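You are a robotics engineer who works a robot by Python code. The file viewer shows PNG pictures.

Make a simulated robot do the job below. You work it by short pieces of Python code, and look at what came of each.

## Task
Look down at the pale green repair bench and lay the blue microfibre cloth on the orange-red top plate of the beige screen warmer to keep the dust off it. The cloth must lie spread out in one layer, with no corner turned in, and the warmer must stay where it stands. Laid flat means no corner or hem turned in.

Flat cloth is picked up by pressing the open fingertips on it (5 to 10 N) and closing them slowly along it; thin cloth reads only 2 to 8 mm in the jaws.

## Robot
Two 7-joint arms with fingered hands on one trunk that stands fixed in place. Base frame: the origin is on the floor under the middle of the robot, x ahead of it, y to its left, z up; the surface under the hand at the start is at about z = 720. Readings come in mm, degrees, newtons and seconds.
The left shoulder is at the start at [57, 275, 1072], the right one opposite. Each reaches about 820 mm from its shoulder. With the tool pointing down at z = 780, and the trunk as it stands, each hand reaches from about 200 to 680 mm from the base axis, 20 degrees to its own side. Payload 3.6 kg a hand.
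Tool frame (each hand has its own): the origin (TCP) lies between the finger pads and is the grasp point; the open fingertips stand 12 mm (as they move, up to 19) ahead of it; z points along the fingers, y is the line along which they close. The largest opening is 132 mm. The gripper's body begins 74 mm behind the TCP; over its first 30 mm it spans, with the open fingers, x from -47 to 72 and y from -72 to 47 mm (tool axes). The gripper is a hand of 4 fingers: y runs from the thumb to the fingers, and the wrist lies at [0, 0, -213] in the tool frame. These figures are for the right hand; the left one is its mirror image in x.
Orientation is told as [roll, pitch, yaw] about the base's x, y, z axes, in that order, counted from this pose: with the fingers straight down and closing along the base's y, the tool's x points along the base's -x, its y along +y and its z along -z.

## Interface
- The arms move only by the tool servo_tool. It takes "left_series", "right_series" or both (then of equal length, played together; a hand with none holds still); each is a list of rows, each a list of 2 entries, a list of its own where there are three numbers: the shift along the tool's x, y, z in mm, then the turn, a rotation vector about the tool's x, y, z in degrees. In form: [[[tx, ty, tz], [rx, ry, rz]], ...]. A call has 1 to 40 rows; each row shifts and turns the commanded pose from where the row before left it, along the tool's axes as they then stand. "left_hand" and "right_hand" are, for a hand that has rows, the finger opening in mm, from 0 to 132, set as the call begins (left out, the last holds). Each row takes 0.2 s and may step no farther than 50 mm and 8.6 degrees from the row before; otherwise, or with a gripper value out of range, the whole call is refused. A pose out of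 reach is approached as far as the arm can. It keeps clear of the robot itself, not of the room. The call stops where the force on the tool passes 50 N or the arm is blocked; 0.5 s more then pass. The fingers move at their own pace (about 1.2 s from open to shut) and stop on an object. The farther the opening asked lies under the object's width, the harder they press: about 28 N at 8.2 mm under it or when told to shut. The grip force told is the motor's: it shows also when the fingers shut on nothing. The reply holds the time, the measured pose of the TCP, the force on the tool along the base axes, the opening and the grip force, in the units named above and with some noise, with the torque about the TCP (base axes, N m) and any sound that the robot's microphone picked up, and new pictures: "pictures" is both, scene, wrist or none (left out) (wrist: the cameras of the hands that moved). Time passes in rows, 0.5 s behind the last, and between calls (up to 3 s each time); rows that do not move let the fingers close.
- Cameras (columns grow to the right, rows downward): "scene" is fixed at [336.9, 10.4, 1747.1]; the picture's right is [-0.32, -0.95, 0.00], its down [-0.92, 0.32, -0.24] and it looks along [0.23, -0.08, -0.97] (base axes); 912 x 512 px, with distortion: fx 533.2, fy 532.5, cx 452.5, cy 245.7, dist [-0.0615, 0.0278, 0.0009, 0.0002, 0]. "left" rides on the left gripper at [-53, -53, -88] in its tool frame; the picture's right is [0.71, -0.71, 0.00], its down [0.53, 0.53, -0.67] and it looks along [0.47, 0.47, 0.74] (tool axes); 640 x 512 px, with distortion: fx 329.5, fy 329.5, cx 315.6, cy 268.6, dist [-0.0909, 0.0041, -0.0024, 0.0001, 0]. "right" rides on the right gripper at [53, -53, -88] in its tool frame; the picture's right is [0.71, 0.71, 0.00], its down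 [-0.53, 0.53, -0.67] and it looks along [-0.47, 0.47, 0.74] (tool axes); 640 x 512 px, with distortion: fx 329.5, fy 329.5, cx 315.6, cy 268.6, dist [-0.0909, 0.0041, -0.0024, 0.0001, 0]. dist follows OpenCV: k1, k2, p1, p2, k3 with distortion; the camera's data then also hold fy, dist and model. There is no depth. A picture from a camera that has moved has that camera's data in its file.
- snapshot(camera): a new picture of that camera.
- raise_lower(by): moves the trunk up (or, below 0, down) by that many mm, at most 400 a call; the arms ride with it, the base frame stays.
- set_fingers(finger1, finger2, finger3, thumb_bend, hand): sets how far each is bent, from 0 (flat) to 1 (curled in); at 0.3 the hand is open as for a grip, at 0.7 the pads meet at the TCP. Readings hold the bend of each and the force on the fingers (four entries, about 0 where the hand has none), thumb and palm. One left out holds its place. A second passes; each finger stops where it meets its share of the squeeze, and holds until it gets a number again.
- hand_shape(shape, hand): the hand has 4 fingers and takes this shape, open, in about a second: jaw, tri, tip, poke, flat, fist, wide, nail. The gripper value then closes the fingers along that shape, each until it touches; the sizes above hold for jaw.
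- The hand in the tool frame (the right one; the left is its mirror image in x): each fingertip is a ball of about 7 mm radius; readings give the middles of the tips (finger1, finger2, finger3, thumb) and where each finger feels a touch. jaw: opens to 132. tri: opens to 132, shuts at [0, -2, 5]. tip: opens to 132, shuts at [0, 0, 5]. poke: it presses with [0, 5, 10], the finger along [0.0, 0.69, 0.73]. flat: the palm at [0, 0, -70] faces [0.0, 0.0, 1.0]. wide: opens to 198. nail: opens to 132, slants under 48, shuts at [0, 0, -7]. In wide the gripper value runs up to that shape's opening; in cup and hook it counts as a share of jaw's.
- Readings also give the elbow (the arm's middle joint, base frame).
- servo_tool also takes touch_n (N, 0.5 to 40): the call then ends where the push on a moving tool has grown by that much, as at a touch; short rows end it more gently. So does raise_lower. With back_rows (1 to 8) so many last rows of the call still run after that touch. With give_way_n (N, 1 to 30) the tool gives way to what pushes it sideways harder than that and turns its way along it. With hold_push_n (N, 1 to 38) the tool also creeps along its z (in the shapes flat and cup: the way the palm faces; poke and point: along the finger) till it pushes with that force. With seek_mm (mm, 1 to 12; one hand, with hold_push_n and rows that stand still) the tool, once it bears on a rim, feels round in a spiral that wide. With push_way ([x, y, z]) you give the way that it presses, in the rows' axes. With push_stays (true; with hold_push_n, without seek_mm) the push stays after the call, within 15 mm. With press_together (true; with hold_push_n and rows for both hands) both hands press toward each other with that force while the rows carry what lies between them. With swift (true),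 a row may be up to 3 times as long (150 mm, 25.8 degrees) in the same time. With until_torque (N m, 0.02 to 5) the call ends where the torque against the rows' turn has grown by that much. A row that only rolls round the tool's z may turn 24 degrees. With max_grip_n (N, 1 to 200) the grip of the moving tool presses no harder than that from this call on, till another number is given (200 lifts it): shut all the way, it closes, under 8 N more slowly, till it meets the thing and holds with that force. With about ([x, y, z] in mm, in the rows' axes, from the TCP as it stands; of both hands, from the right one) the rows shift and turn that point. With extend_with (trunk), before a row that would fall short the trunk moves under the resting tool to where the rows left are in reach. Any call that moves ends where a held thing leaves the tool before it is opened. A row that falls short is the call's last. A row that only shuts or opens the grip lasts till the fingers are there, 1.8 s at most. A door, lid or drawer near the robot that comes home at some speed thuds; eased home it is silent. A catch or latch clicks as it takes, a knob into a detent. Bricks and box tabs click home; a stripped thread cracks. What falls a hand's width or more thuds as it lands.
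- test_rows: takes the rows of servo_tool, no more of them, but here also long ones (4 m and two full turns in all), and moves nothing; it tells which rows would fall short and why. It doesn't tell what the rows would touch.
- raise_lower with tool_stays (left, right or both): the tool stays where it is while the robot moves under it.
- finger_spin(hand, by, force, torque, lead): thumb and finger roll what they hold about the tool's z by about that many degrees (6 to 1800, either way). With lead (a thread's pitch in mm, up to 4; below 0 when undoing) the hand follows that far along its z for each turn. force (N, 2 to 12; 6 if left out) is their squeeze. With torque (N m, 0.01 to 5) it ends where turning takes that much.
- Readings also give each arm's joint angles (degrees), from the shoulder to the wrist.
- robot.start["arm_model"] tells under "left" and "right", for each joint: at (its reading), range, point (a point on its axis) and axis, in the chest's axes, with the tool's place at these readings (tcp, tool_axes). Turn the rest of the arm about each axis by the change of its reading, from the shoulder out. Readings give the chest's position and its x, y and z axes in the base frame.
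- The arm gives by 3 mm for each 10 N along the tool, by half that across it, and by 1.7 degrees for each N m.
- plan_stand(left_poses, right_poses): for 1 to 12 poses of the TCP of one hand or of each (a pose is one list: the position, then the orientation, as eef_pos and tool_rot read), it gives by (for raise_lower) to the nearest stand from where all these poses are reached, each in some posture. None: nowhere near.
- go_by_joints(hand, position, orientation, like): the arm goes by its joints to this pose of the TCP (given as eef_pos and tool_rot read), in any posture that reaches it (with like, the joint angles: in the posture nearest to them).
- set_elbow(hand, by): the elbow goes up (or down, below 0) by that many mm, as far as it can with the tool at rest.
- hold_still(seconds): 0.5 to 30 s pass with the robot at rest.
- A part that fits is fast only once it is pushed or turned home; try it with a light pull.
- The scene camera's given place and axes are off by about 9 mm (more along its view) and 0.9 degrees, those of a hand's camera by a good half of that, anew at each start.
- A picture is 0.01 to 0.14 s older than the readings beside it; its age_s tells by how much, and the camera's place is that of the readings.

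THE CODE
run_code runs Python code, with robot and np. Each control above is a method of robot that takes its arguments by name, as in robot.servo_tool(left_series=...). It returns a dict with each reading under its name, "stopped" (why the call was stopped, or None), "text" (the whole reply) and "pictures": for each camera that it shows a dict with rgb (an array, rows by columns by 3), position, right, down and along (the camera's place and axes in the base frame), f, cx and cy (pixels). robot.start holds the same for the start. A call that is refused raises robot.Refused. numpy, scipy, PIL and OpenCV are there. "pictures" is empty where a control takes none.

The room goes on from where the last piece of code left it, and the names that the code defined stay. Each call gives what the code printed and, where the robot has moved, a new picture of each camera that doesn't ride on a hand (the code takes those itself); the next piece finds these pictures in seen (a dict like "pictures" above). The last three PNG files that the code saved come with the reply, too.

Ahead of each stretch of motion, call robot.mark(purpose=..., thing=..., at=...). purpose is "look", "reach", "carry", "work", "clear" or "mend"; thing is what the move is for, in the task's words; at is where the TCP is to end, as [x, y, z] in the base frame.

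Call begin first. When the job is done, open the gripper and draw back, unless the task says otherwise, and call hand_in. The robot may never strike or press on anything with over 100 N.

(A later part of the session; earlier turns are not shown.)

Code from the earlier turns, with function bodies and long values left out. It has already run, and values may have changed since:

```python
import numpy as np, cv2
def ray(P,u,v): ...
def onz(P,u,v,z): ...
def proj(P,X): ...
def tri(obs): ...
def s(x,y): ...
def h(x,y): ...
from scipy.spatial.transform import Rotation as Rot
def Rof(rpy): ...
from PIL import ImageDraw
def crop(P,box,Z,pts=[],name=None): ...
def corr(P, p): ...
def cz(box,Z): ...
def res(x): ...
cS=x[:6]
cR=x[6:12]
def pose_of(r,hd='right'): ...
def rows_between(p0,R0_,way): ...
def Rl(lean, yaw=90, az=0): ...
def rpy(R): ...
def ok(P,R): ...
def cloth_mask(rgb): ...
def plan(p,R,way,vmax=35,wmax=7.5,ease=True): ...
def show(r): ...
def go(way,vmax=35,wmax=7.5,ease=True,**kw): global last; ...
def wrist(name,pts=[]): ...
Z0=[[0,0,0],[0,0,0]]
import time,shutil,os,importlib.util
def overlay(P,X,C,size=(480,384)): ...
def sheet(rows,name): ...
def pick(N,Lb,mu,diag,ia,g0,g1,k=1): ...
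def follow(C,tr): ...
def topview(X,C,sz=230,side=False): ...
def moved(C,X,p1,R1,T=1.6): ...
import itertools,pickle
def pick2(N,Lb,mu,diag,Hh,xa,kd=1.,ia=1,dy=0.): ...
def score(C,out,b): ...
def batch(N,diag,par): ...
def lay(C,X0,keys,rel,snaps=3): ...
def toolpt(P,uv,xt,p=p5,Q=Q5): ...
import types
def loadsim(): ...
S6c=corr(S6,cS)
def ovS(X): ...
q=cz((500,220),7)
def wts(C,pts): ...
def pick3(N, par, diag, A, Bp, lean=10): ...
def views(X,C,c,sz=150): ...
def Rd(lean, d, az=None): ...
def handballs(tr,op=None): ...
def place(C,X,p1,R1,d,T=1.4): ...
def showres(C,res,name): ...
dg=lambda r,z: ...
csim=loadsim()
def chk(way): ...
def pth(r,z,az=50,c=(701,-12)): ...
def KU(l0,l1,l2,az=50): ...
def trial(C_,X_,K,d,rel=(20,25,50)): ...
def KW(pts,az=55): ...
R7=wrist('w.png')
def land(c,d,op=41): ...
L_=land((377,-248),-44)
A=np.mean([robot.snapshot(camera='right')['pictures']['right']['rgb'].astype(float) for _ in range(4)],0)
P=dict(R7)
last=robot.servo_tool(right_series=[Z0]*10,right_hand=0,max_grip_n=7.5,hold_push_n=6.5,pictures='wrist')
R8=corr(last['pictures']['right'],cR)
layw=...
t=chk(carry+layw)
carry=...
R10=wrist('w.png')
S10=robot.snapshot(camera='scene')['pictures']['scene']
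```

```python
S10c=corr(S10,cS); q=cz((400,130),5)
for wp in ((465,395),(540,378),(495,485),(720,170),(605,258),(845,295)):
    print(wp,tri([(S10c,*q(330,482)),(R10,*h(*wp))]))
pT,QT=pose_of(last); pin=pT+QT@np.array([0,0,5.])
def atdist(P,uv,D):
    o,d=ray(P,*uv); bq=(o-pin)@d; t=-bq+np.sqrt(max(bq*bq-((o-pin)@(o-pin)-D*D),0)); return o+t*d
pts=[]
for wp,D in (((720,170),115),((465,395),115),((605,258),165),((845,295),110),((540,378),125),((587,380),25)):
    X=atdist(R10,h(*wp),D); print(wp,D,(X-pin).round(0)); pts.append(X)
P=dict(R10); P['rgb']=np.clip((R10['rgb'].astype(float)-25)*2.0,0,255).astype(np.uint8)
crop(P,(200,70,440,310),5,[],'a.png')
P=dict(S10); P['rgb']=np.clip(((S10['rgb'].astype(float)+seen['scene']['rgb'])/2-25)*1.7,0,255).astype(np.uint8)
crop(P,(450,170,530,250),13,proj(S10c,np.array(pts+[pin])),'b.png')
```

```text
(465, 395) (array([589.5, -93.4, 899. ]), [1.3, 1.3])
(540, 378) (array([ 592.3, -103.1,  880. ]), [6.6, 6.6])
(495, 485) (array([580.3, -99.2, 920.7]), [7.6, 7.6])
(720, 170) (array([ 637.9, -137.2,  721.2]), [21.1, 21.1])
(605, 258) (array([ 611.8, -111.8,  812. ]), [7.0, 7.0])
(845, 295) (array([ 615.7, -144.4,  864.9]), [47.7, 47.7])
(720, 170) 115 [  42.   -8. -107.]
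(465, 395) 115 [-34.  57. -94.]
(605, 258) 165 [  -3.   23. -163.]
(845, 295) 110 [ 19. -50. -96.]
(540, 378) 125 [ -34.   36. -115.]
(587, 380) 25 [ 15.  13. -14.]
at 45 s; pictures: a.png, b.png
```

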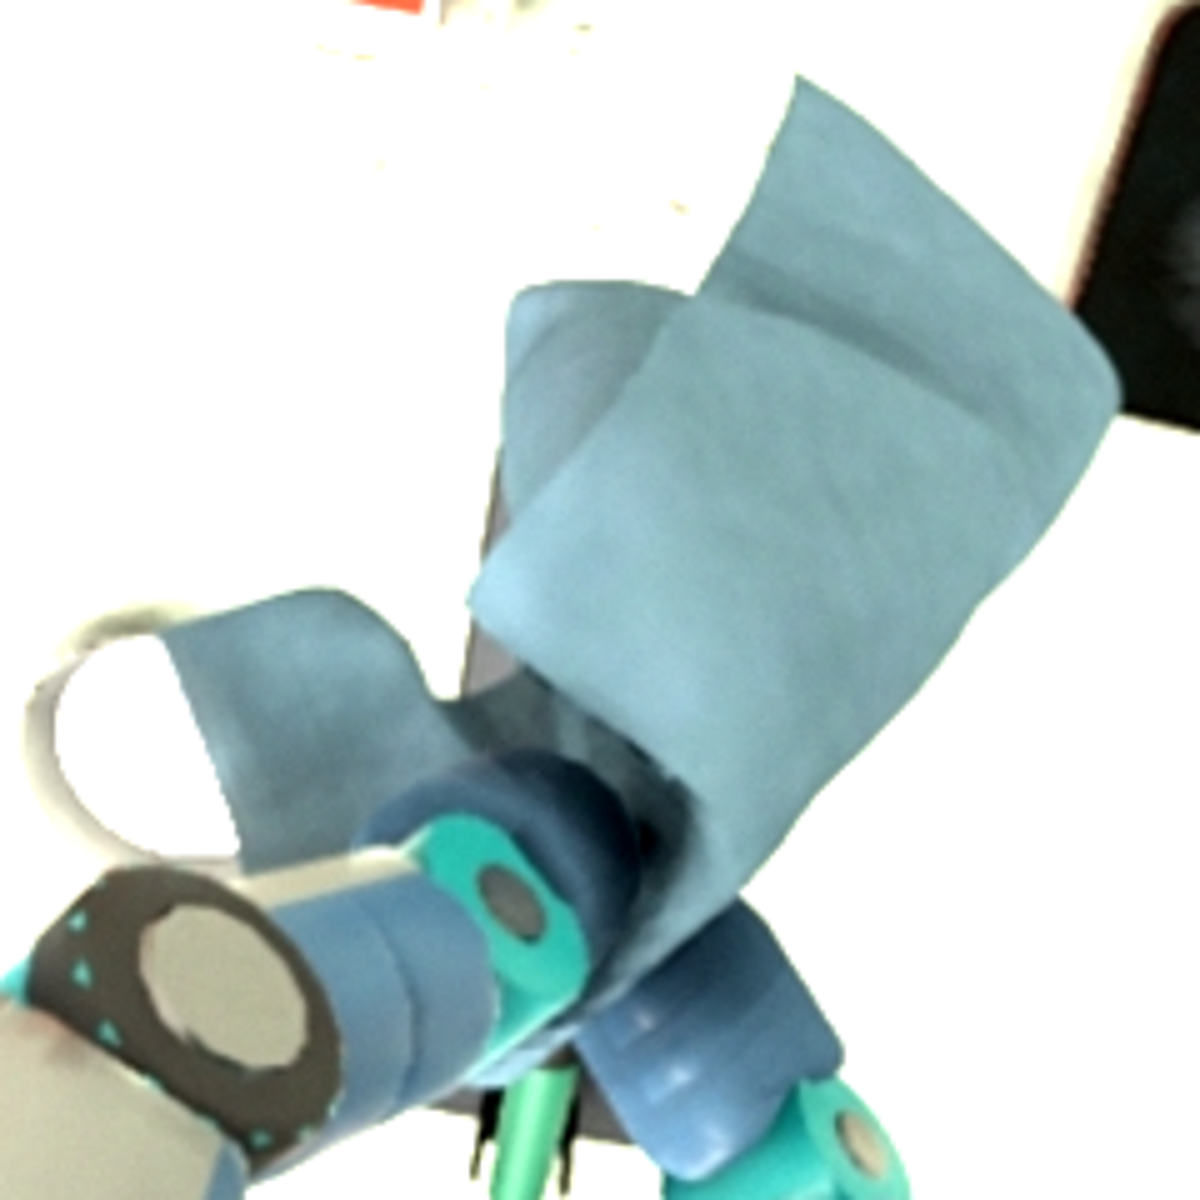

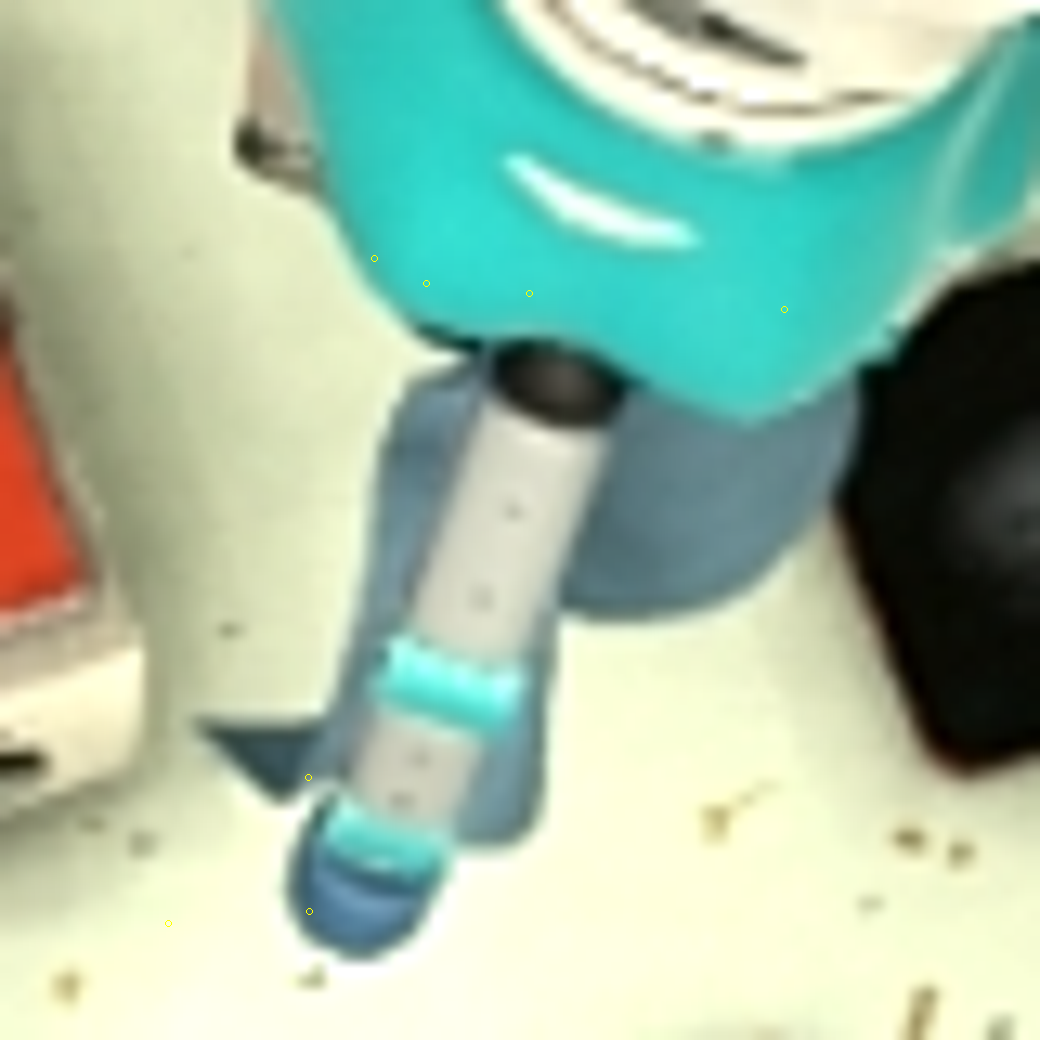

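```python
polyW=np.array([(797,75),(1075,315),(1120,395),(1050,520),(940,660),(820,790),(740,895),(590,1010),(420,900),(245,875),(160,635),(320,588),(400,625),(440,700),(480,690),(525,665),(468,600),(515,520),(503,450),(515,295),(600,280),(697,292),(760,185)])/5+np.array([200,70])
MW=np.zeros((512,640),np.uint8); cv2.fillPoly(MW,[polyW.round().astype(np.int32)],1)
occ=np.zeros((512,640),np.uint8); cv2.fillPoly(occ,[(np.array([(0,1200),(0,880),(350,840),(520,750),(640,820),(600,1000),(740,890),(900,1200),(900,1500),(0,1500)])/5+np.array([200,70])).astype(np.int32)],1)
def hang(C,X):
    d=-125; Rz=Rot.from_euler('z',d,degrees=True).as_matrix(); C.ks=C.ksp
    C.copy_from(np.einsum('ij,njb->nib',Rz,X-np.array([440,-300,960])[None,:,None])+pT[None,:,None])
    tr=csim.traj([0,.4],[pT,pT],[Rz@Rl(0,-90),QT]); C.run(1.3,follow(C,tr),handballs(tr),box=True); return C.X.copy()
def sc2(C,X):
    M=np.zeros((512,640),np.uint8); uv=proj(R10,X).astype(np.int32)
    for t in C.T: cv2.fillConvexPoly(M,uv[t],1)
    k=occ==0
    return (M&MW)[k].sum()/(M|MW)[k].sum(),np.linalg.norm(uv[C.I[-1,-1]]-h(720,170)),np.linalg.norm(uv[C.I[0,0]]-h(465,395))
def ovW(C,X):
    box=(180,40,480,340); im=crop(R10,box,1); d=ImageDraw.Draw(im); uv=proj(R10,X)-np.array(box[:2])
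    for i in range(C.N):
        for line in (C.I[i,:],C.I[:,i]): d.line([tuple(p) for p in uv[line]],fill=(255,0,0) if i in(0,C.N-1) else (255,255,0),width=2 if i in(0,C.N-1) else 1)
    return im
par=np.array([(L_,kd,.8) for kd in(.005,.02) for L_ in(8,10,12,14,16,19)],float)
t0=time.time(); cand=[]
for N,Bp in ((11,(35,18)),(13,(35,10))):
    Ch=pick3(N,par,3,(4,69),Bp,lean=0); Xh=hang(Ch,Ch.X.copy()); cand.append((Ch,Xh))
    for b in range(12): print(N,par[b],np.round(sc2(Ch,Xh[:,:,b]),2))
print(time.time()-t0)
sheet([[ovW(C_,X_[:,:,6*r+b]) for b in range(6)] for C_,X_ in cand for r in range(2)],'a.png')
```

```text
11 [8.    0.005 0.8  ] [ 0.52 84.82 76.01]
11 [10.     0.005  0.8  ] [ 0.52 87.4  71.77]
11 [12.     0.005  0.8  ] [ 0.51 77.87 51.06]
11 [14.     0.005  0.8  ] [ 0.54 75.03 44.66]
11 [16.     0.005  0.8  ] [ 0.53 74.13 35.44]
11 [19.     0.005  0.8  ] [ 0.51 73.37 12.15]
11 [8.   0.02 0.8 ] [ 0.6  69.13 85.41]
11 [10.    0.02  0.8 ] [ 0.49 53.76 65.17]
11 [12.    0.02  0.8 ] [ 0.56 65.19 60.53]
11 [14.    0.02  0.8 ] [ 0.61 58.07 49.78]
11 [16.    0.02  0.8 ] [ 0.58 56.75 41.76]
11 [19.    0.02  0.8 ] [ 0.54 59.34 25.61]
13 [8.    0.005 0.8  ] [ 0.61 40.81 56.05]
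13 [10.     0.005  0.8  ] [ 0.63 32.1  47.77]
13 [12.     0.005  0.8  ] [ 0.66 30.61 36.23]
13 [14.     0.005  0.8  ] [ 0.71 22.15 23.78]
13 [16.     0.005  0.8  ] [ 0.71 14.77 11.3 ]
13 [19.     0.005  0.8  ] [ 0.67 22.16 14.23]
13 [8.   0.02 0.8 ] [ 0.64 56.1  72.13]
13 [10.    0.02  0.8 ] [ 0.65 55.16 61.41]
13 [12.    0.02  0.8 ] [ 0.67 51.8  45.14]
13 [14.    0.02  0.8 ] [ 0.66 45.71 29.65]
13 [16.    0.02  0.8 ] [ 0.63 41.92 14.72]
13 [19.    0.02  0.8 ] [ 0.55 39.02 23.48]
122.85917568206787
at 45 s; pictures: a.png
```

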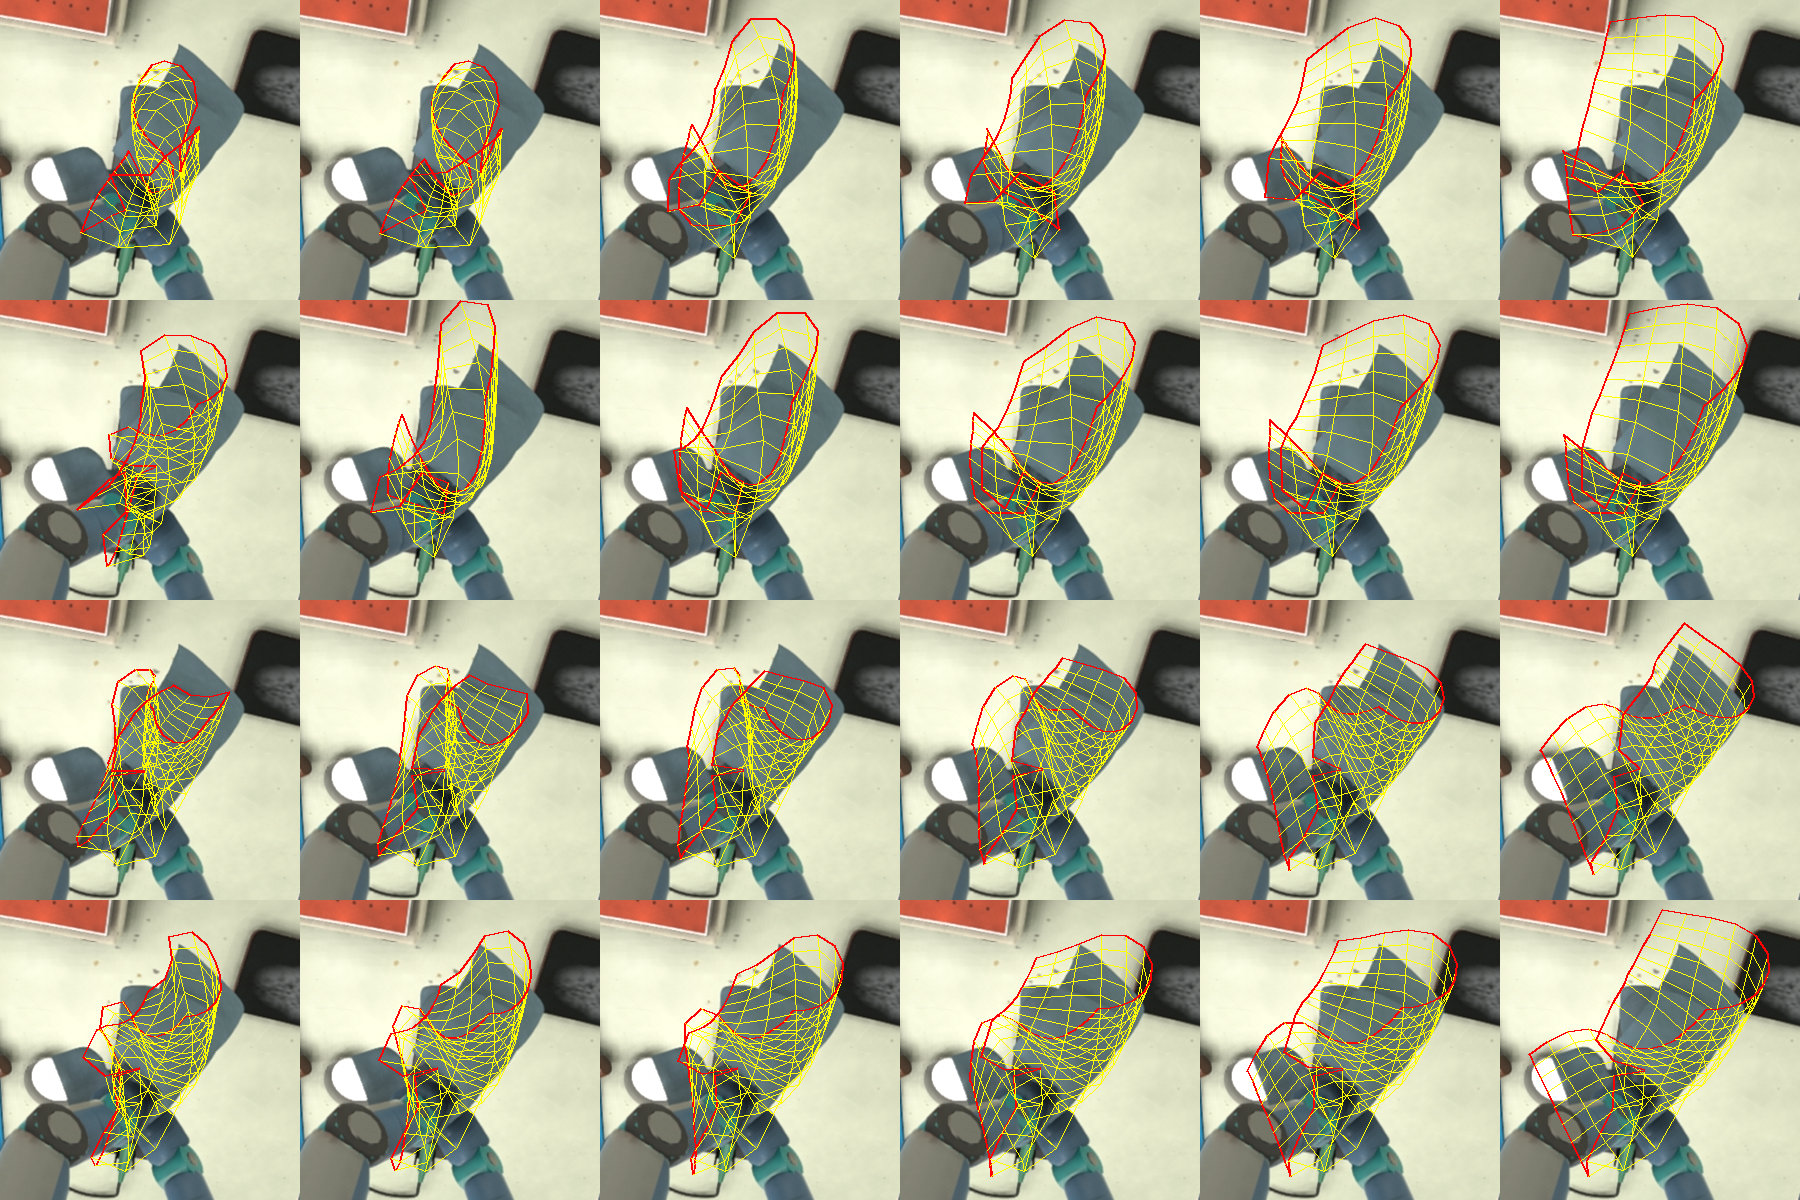

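```python
import multiprocessing as mp
par=np.array([(L_,kd,mu) for kd,mu in((.004,.5),(.006,1.)) for L_ in(14,16,18)],float)
t0=time.time()
Ck=pick3(13,par,3,(4,69),(33,12),lean=0); Xk=hang(Ck,Ck.X.copy())
for b in range(6): print(par[b],np.round(sc2(Ck,Xk[:,:,b]),2))
sheet([[ovW(Ck,Xk[:,:,b]) for b in range(6)],[topview(Xk[:,:,b]+[90,140,0],Ck,300) for b in range(6)]],'b.png')
def KW(pts,az=55,d=None): return [(0,pT,QT)]+[(t,list(p),Rd(l,180+az if d is None else d,az)) for t,p,l in pts]
def pmap(fn,jobs):
    out=[None]*len(jobs)
    for k in range(0,len(jobs),2):
        pid=None
        if k+1<len(jobs):
            pid=os.fork()
            if pid==0:
                try: pickle.dump(fn(jobs[k+1]),open('job.pkl','wb'))
                finally: os._exit(0)
        out[k]=fn(jobs[k])
        if pid: os.waitpid(pid,0); out[k+1]=pickle.load(open('job.pkl','rb'))
    return out
jobs=[KW([(.7,(612,-140,885),6),(1.3,(645,-100,865),12),(2.1,(690,-40,845),28),(2.9,(733,28,818),47)]),
      KW([(.5,(625,-115,965),6),(1.1,(645,-85,920),10),(1.9,(682,-38,868),24),(2.9,(733,28,818),47)]),
      KW([(.5,(620,-120,965),14),(1.1,(640,-90,920),20),(1.9,(682,-38,868),30),(2.9,(733,28,818),47)]),
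      KW([(.7,(590,-70,900),6),(1.3,(630,-45,865),12),(2.1,(685,-10,840),28),(2.9,(733,28,818),47)])]
rr=pmap(lambda K:lay(Ck,Xk,K,[20,25,50]),jobs); print(time.time()-t0)
sheet([[topview(r[i][:,:,b],Ck,150) for r in rr[k:k+2] for b in range(6)] for k in(0,2) for i in(0,1,2,3)],'a.png')
```

```text
[14.     0.004  0.5  ] [ 0.65 50.52 20.75]
[16.     0.004  0.5  ] [ 0.61 50.78 31.87]
[18.     0.004  0.5  ] [ 0.56 48.42 45.22]
[14.     0.006  1.   ] [ 0.65 57.11 18.25]
[16.     0.006  1.   ] [ 0.62 56.76 17.79]
[18.     0.006  1.   ] [ 0.58 50.75 30.83]
236.1916799545288
at 45 s; pictures: b.png, a.png
```

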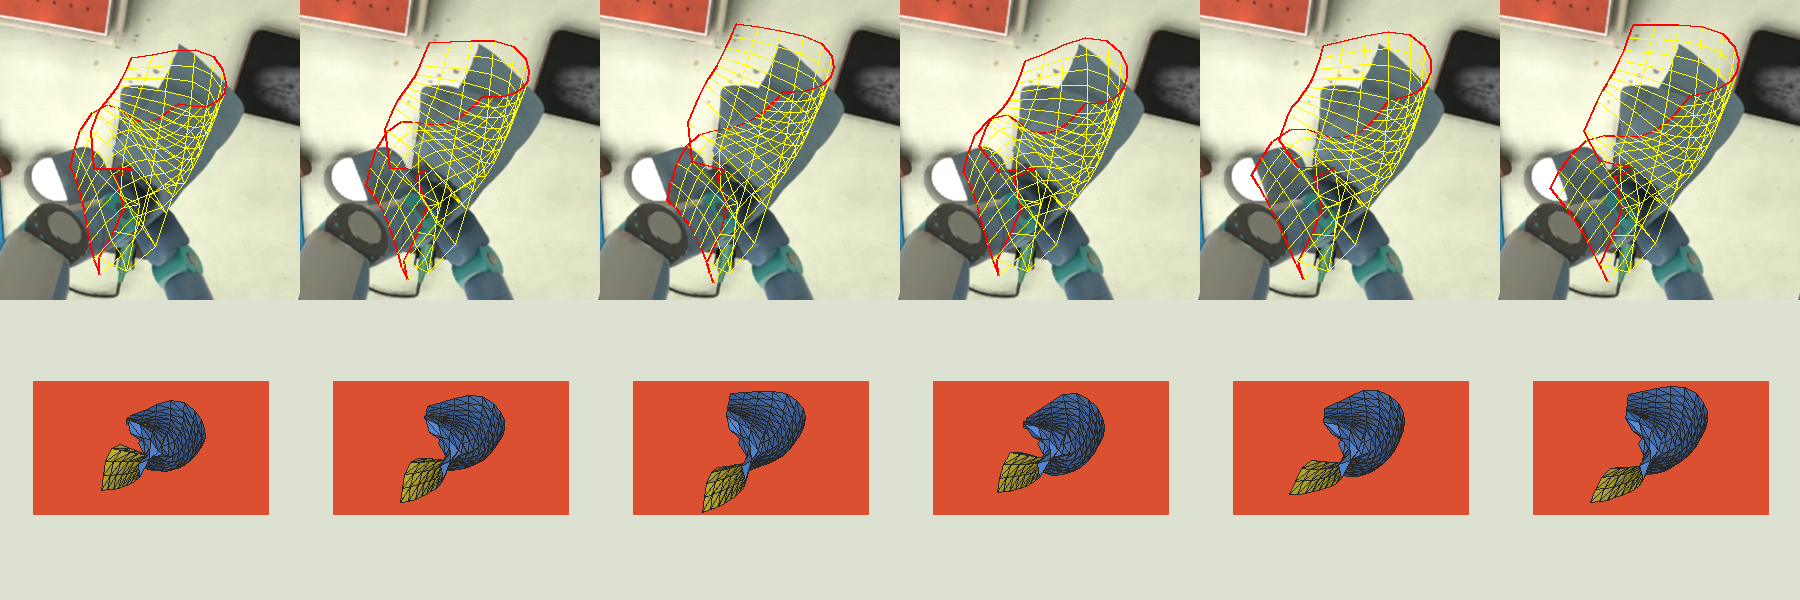

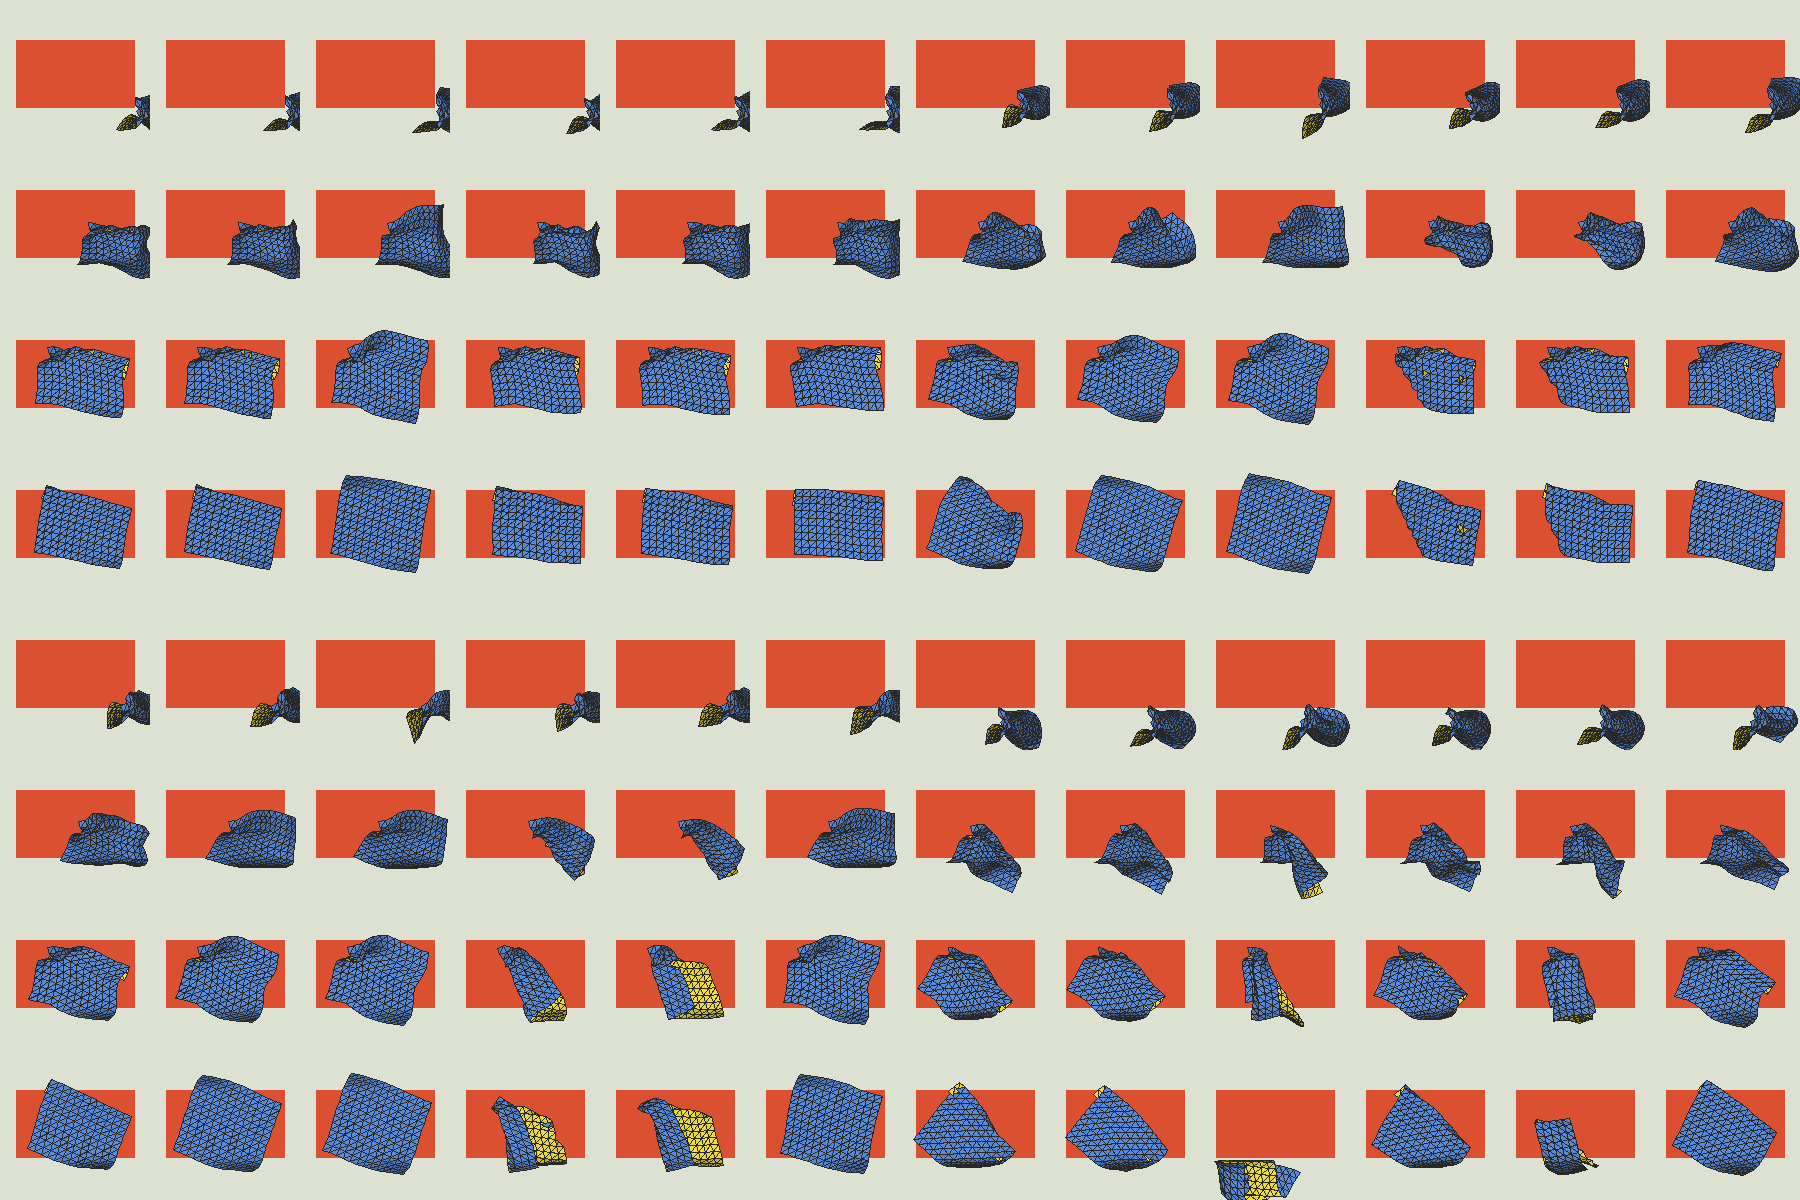

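```python
fast=r'''
import numpy as np, scipy.sparse as sp
from scipy.spatial import cKDTree
f4=np.float32
def dot(a,b): return a[0]*b[0]+a[1]*b[1]+a[2]*b[2]
class Fast:
    def __init__(s,C,X,Lb,kd,mu):
        s.C=C; s.B=B=X.shape[2]; s.X=np.ascontiguousarray((X-np.array([700,0,800.])[None,:,None]).transpose(1,0,2)).astype(f4); s.V=np.zeros_like(s.X)
        s.D=C.D.astype(f4); s.Dt=C.Dt.astype(f4); s.K=sp.csr_matrix(C.K).astype(f4); s.Dk=(np.array(Lb)**3).astype(f4); s.mu=np.array(mu,f4)
        s.l0=C.l0.astype(f4); ks=np.ones((len(C.E),B))*1e6; ks[C.l0[:,0]>C.h*1.2]*=np.array(kd)*1.5; s.ks=ks.astype(f4)
        I=C.I; n=(C.N-1)**2; nv=C.N**2
        Cc=sp.csr_matrix((np.full(4*n,.25),(np.tile(np.arange(n),4),np.r_[I[:-1,:-1].ravel(),I[1:,:-1].ravel(),I[:-1,1:].ravel(),I[1:,1:].ravel()])),(n,nv))
        s.S=sp.vstack([sp.identity(nv),Cc]).tocsr().astype(f4); s.St=s.S.T.tocsr(); r=s.S@C.rest; s.nP=len(r)
        s.far=np.linalg.norm(r[:,None]-r[None],axis=2)>C.h*1.6; s.ft=np.zeros_like(s.X)
    def get(s): return s.X.transpose(1,0,2).astype(float)+np.array([700,0,800.])[None,:,None]
    def run(s,T,hand,W=None,dt=5e-4,damp=4.):
        # hand(t) -> pin targets (3,k,B) or None, balls (nb,3,B)
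        m=lambda A,X:np.stack([A@X[0],A@X[1],A@X[2]]); X,V,B=s.X,s.V,s.B; o=np.array([700,0,800.],f4)
        lo=(np.array([648.,-101,600],f4)-o)[:,None,None]; hi=(np.array([754.,91,788],f4)-o)[:,None,None]; kc=f4(4e5); dt=f4(dt)
        if W is not None: W=sp.csr_matrix(W).astype(f4); Wt=W.T.tocsr()
        off=np.tile(np.arange(B)*1000.,s.nP)
        for it in range(int(T/dt)):
            if it%4==0: tg,bl=hand(it*float(dt)); bl=(bl-o[None,:,None]).astype(f4); tg=None if tg is None else (tg-o[:,None,None]).astype(f4)
            e=m(s.D,X); ev=m(s.D,V); l=np.sqrt(dot(e,e)); e/=l
            e*=s.ks*(l-s.l0)+f4(60)*dot(ev,e)
            F=m(s.K,X+f4(.002)*V); F*=-s.Dk; F-=m(s.Dt,e); F-=f4(damp)*V; F[2]-=f4(9810)
            dv=X-np.clip(X,lo,hi); dd=np.sqrt(dot(dv,dv))+f4(1e-6); pb=8-dd; pen=f4(-79)-X[2]; k=pb>pen
            nrm=dv*(k/dd); nrm[2]+=~k; pen=np.maximum(pen,pb); vn=dot(V,nrm)
            fn=np.maximum(kc*pen-f4(250)*vn,0)*(pen>0); vt=V-nrm*vn
            ft=s.ft-kc*dt*vt; ft-=nrm*dot(ft,nrm); ft*=np.minimum(1,s.mu*fn/(np.sqrt(dot(ft,ft))+f4(1e-6))); s.ft=ft
            ft=ft-f4(60)*vt; ft*=np.minimum(1,s.mu*fn/(np.sqrt(dot(ft,ft))+f4(1e-6))); F+=nrm*fn+ft
            if it%2==0:
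                P=m(s.S,X); Pf=P.reshape(3,-1)
                if it%30==0:
                    Q=Pf.T.astype(float); Q[:,0]+=off; pr=cKDTree(Q,balanced_tree=False).query_pairs(8.3,output_type='ndarray'); pr=pr[s.far[pr[:,0]//B,pr[:,1]//B]]; a,b=pr.T
                    dv=P[None]-bl[:,:,None]; bi,pi,si=np.nonzero((dv*dv).sum(1)<18**2); bp=pi*B+si
                Vf=m(s.S,V).reshape(3,-1); dv=Pf[:,a]-Pf[:,b]; dd=np.sqrt(dot(dv,dv))+f4(1e-6); pe=np.maximum(f4(6.3)-dd,0)
                ff=dv*(pe*f4(3e4)/dd)-(Vf[:,a]-Vf[:,b])*(np.minimum(pe,1)*f4(25))
                dv=Pf[:,bp]-bl[bi,:,si].T; dd=np.sqrt(dot(dv,dv))+f4(1e-6); fb=dv*(np.maximum(10-dd,0)*f4(6e4)/dd)
                ix=np.r_[a,b,bp]; ff=np.concatenate([ff,-ff,fb],1)
                G=m(s.St,np.stack([np.bincount(ix,ff[k],s.nP*B) for k in range(3)]).astype(f4).reshape(3,s.nP,B))
            F+=G
            if tg is not None: F+=m(Wt,f4(1e6)*(tg-m(W,X))-f4(100)*m(W,V))
            V+=dt*F; X+=dt*V
'''
fm=types.ModuleType('fm'); exec(fast,fm.__dict__)
# ensemble: hang states of the best-fitting pinch
Ch,Xh=cand[1]
mem=[(3,14,.005,.45),(4,16,.005,.7),(4,16,.005,1.),(3,14,.005,.8),(5,18,.005,.6),(10,15,.012,.7)]
BL=np.array([(0,16,-14),(0,-17,-15),(0,29,-35),(0,-32,-36),(75,0,4.5),(-75,0,4.5)],float); BO=np.array([(0,.8,0),(0,-.8,0),(0,.6,0),(0,-.6,0),(0,0,0),(0,0,0)])
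def simulate(Ks,rels,mem=mem,snaps=3):
    nm=len(mem); nk=len(Ks); M=np.array(mem*nk); F_=fm.Fast(Ch,Xh[:,:,M[:,0].astype(int)],M[:,1],M[:,2],M[:,3])
    T=max(K[-1][0] for K in Ks)+.3; trs=[csim.traj([k[0] for k in K]+[T,T+.4,T+1.2,T+1.5],[k[1] for k in K]+[K[-1][1]]*2+[np.array(K[-1][1])+r]*2,[k[2] for k in K]+[K[-1][2]]*4) for K,r in zip(Ks,rels)]
    n=min(len(t[0]) for t in trs); PP=np.stack([t[0][:n] for t in trs],-1); RR=np.stack([t[1][:n] for t in trs],-1); loc=Ch.loc[:,:,0]
    def hand(t):
        i=min(int(t/.002),n-1); p=PP[i]; R=RR[i]; op=0 if t<T else min((t-T)*100,30)/2
        bl=np.repeat(p[None]+np.einsum('ijb,nj->nib',R,BL+BO*op),nm,-1)
        return (np.repeat(p[:,None]+np.einsum('ijb,nj->inb',R,loc),nm,-1) if t<T else None),bl
    res=[]
    for i in range(snaps): F_.run(T/snaps,lambda t:hand(t+i*T/snaps),Ch.ix); res.append(F_.get())
    F_.run(1.4,lambda t:hand(t+T+1e-3),Ch.ix); res.append(F_.get()); return res
def judge(X,C=Ch):
    if not np.isfinite(X).all(): return 1,0,0,0
    Tt=C.T; n=np.cross(X[Tt[:,1]]-X[Tt[:,0]],X[Tt[:,2]]-X[Tt[:,0]]); n/=np.linalg.norm(n,axis=1)[:,None]; cz_=X[Tt].mean(1)
    bad=((cz_[:,2]>792)&(n[:,2]<.3))|(n[:,2]<-.6)|(cz_[:,2]>808)|(cz_[:,2]<735)
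    on=(cz_[:,2]>793)&(abs(cz_[:,0]-700.5)<56)&(abs(cz_[:,1]+5)<99)
    c=X.mean(0); return bad.mean(),on.mean(),c[0],c[1]
t0=time.time()
res=simulate(jobs,[[20,25,50]]*4); print(time.time()-t0)
for k in range(4): print([np.round(judge(res[-1][:,:,6*k+b]),2)[:2].tolist() for b in range(6)])
sheet([[topview(res[i][:,:,b],Ch,150) for b in range(12*k,12*k+12)] for k in(0,1) for i in(0,1,2,3)],'a.png')
```

```text
24.328743934631348
[[0.17, 0.85], [0.17, 0.86], [0.17, 0.88], [0.17, 0.86], [0.0, 0.77], [0.25, 0.97]]
[[0.3, 0.87], [0.35, 0.77], [0.42, 0.88], [0.38, 0.92], [0.21, 0.8], [0.35, 0.96]]
[[0.52, 0.78], [0.62, 0.78], [0.64, 0.82], [0.57, 0.89], [0.51, 0.75], [0.69, 0.78]]
[[0.25, 0.83], [0.25, 0.82], [0.25, 0.81], [0.25, 0.81], [0.21, 0.82], [0.47, 0.84]]
at 45 s; pictures: a.png
```

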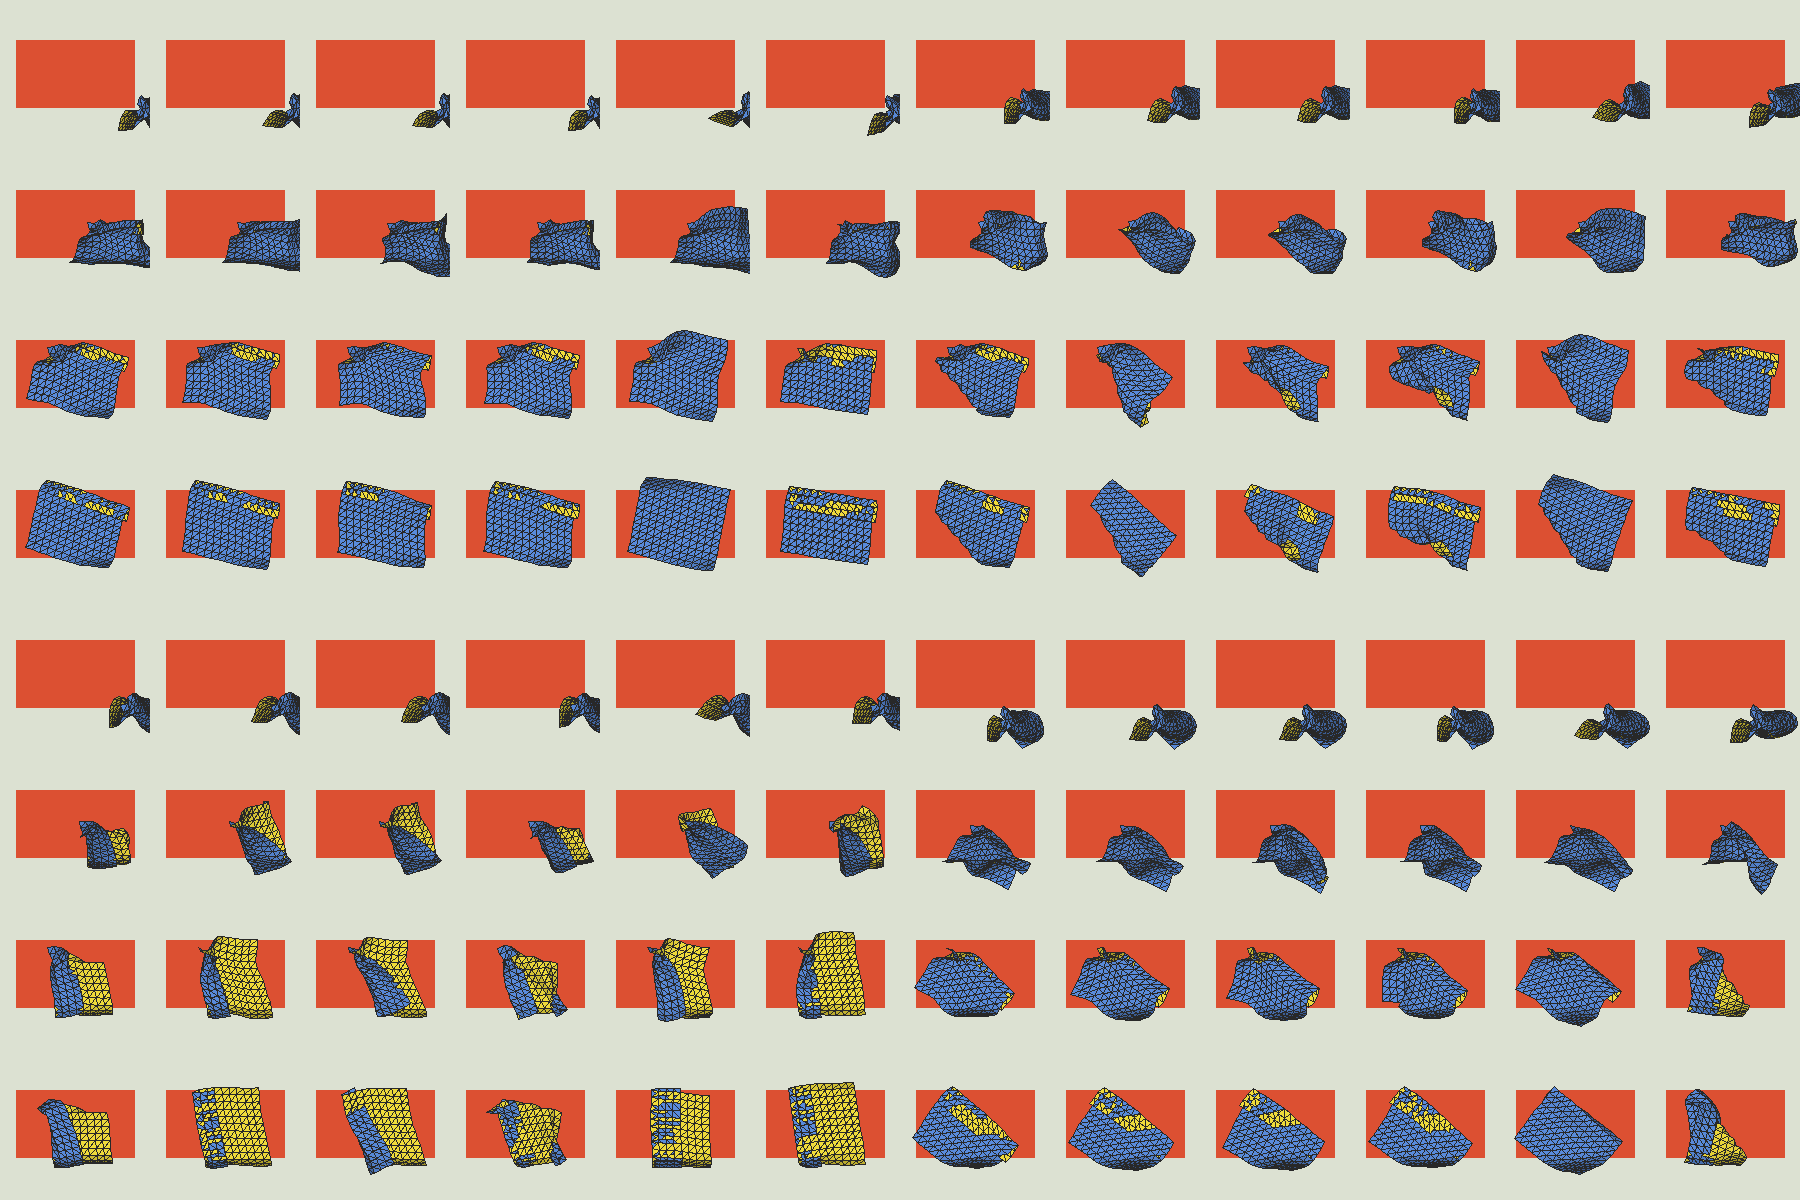

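```python
SH=np.array([75,-275,970.])
def keys_of(v):
    Pn=v[:16].reshape(4,4).copy(); K=[(0,pT,QT)]; t=0
    Pn[0,0]=np.clip(Pn[0,0],600,760); Pn[:,2]=np.clip(Pn[:,2],813,975); Pn[:,3]=np.clip(Pn[:,3],-10,62)
    for i,(x_,y_,z_,l_) in enumerate(Pn):
        d=max(v[16]+(v[17]-v[16])*i/3,-128); az=np.clip(v[18],25,65); p=np.array([x_,y_,z_])
        for _ in range(200):
            R=Rd(l_,d,az); w=p-213*R[:,2]
            if np.linalg.norm(w-SH)<=594: break
            if l_<62: l_+=1
            else: p=p-(w-SH)/np.linalg.norm(w-SH)*[2,2,0]
        low=min((p+R@b)[2] for b in BL[2:]); 
        if low<810 and i>0: p=p+[0,0,810-low]
        t+=max(np.linalg.norm(p-K[-1][1])/110,.35); K.append((t,p,R))
    return K
def cost_of(Xs):
    J=np.array([judge(Xs[:,:,b]) for b in range(Xs.shape[2])])
    return J[:,0]+.15*(J[:,0]>.005)+np.minimum(((J[:,2]-700.5)/60)**2*.5+((J[:,3]+5)/120)**2*.5,.4),J
def evalv(Vs):
    r=simulate([keys_of(v) for v in Vs],[[20,25,50]]*len(Vs),snaps=1); c,J=cost_of(r[-1]); return c.reshape(len(Vs),-1),J.reshape(len(Vs),-1,4)
rng=np.random.default_rng(0)
mu_=np.array([625,-145,890,6, 665,-105,872,12, 715,-45,850,30, 742,28,822,47, -125,-122,50.])
sg_=np.array([22,14,20,7, 25,18,18,8, 25,22,18,8, 14,14,10,6, 14,14,10.])
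hist=[]
def gen(n=24):
    global mu_,sg_
    Vs=mu_+sg_*rng.standard_normal((n,len(mu_))); Vs[0]=mu_
    o=pmap(evalv,[Vs[:n//2],Vs[n//2:]]); c=np.r_[o[0][0],o[1][0]]; J=np.r_[o[0][1],o[1][1]]
    hist.extend([(ci.mean(),v,ci,j) for ci,v,j in zip(c,Vs,J)])
    el=sorted(hist[-2*n:],key=lambda e:e[0])[:8]; E=np.array([e[1] for e in el])
    mu_=.3*mu_+.7*E.mean(0); sg_=.7*sg_+.3*E.std(0)
    print(round(c[0].mean(),3),round(np.median(c.mean(1)),3),round(el[0][0],3),el[0][3][:,0].round(2),el[0][1].round(0))
t0=time.time()
for _ in range(3): gen()
print(time.time()-t0)
```

```text
0.592 0.683 0.243 [0.17 0.   0.17 0.25 0.   0.25] [ 582. -163.  912.    6.  658.  -75.  849.    7.  703.  -32.  838.   25.
  720.   38.  830.   44. -123. -140.   45.]
0.442 0.488 0.179 [0.   0.   0.17 0.17 0.   0.25] [ 602. -133.  892.   14.  636. -109.  852.    3.  684.  -46.  843.   28.
  732.   31.  832.   42. -119. -128.   52.]
0.356 0.408 0.148 [0.   0.   0.   0.25 0.   0.25] [ 610. -128.  877.    6.  631.  -97.  867.   10.  712.  -32.  875.   40.
  736.   35.  811.   48. -120. -147.   41.]
169.40815997123718
at 45 s; pictures: none, as the robot has not moved
```

```python
t0=time.time()
for _ in range(8): gen()
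print(time.time()-t0)
best=sorted(hist,key=lambda e:e[0])[:2]
for e in best: print(round(e[0],3),e[3].round(2).tolist(),[(round(k[0],1),np.round(k[1]),round(float(np.degrees(np.arccos(-k[2][2,2]))))) for k in keys_of(e[1])],e[1][16:])
res=simulate([keys_of(e[1]) for e in best],[[20,25,50]]*2,snaps=5)
sheet([[topview(r[:,:,b],Ch,150) for b in range(12)] for r in res],'a.png')
```

```text
0.349 0.43 0.148 [0.   0.   0.   0.25 0.   0.25] [ 610. -128.  877.    6.  631.  -97.  867.   10.  712.  -32.  875.   40.
  736.   35.  811.   48. -120. -147.   41.]
0.399 0.381 0.209 [0.   0.   0.26 0.25 0.   0.17] [ 595. -139.  910.   10.  645.  -96.  857.   14.  684.  -33.  844.   28.
  720.   33.  824.   38. -128. -136.   33.]
0.322 0.377 0.14 [0.22 0.   0.25 0.   0.   0.  ] [ 632. -144.  897.   -6.  637.  -78.  855.    3.  647.  -21.  854.   24.
  746.   25.  821.   55. -134. -132.   52.]
0.28 0.336 0.091 [0.  0.  0.3 0.  0.  0. ] [ 609. -127.  877.   12.  655.  -88.  858.   14.  650.  -30.  877.   31.
  727.   41.  825.   43. -119. -121.   38.]
0.158 0.326 0.065 [0.   0.   0.17 0.   0.   0.  ] [ 612. -132.  899.    5.  669.  -80.  854.    8.  641.  -47.  868.   21.
  735.   36.  836.   45. -141. -140.   53.]
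0.009 0.286 0.008 [0. 0. 0. 0. 0. 0.] [ 579. -129.  879.    8.  638. -105.  835.   -5.  656.    3.  853.   24.
  736.   30.  821.   37. -133. -124.   40.]
0.061 0.207 0.003 [0. 0. 0. 0. 0. 0.] [ 592. -130.  896.    3.  652.  -96.  847.   12.  659.  -22.  873.   28.
  738.   25.  816.   50. -132. -126.   59.]
0.071 0.188 0.003 [0. 0. 0. 0. 0. 0.] [ 592. -130.  896.    3.  652.  -96.  847.   12.  659.  -22.  873.   28.
  738.   25.  816.   50. -132. -126.   59.]
415.1610162258148
0.003 [[0.0, 0.76, 699.72, 6.53], [0.0, 0.76, 698.54, 2.06], [0.0, 0.75, 697.72, -2.88], [0.0, 0.76, 697.82, -0.47], [0.0, 0.76, 699.73, 4.26], [0.0, 0.77, 702.85, 5.35]] [(0, array([ 609., -142.,  969.]), 6), (np.float64(0.7), array([ 600., -130.,  896.]), 3), (np.float64(1.4), array([652., -96., 847.]), 12), (np.float64(2.1), array([659., -22., 873.]), 28), (np.float64(3.1), array([738.,  25., 818.]), 55)] [-132.46276109 -126.07072929   58.67163772]
0.004 [[0.0, 0.76, 703.38, 8.1], [0.0, 0.76, 702.03, 3.27], [0.0, 0.74, 700.17, -1.62], [0.0, 0.75, 699.78, 1.06], [0.0, 0.76, 703.21, 5.56], [0.0, 0.76, 707.4, 5.34]] [(0, array([ 609., -142.,  969.]), 6), (np.float64(1.0), array([ 600., -125.,  863.]), 7), (np.float64(1.6), array([ 657., -105.,  834.]), 6), (np.float64(2.5), array([650., -17., 871.]), 23), (np.float64(3.5), array([739.,  27., 826.]), 49)] [-130.39191088 -133.00497767   39.09419677]
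at 45 s; pictures: a.png
```

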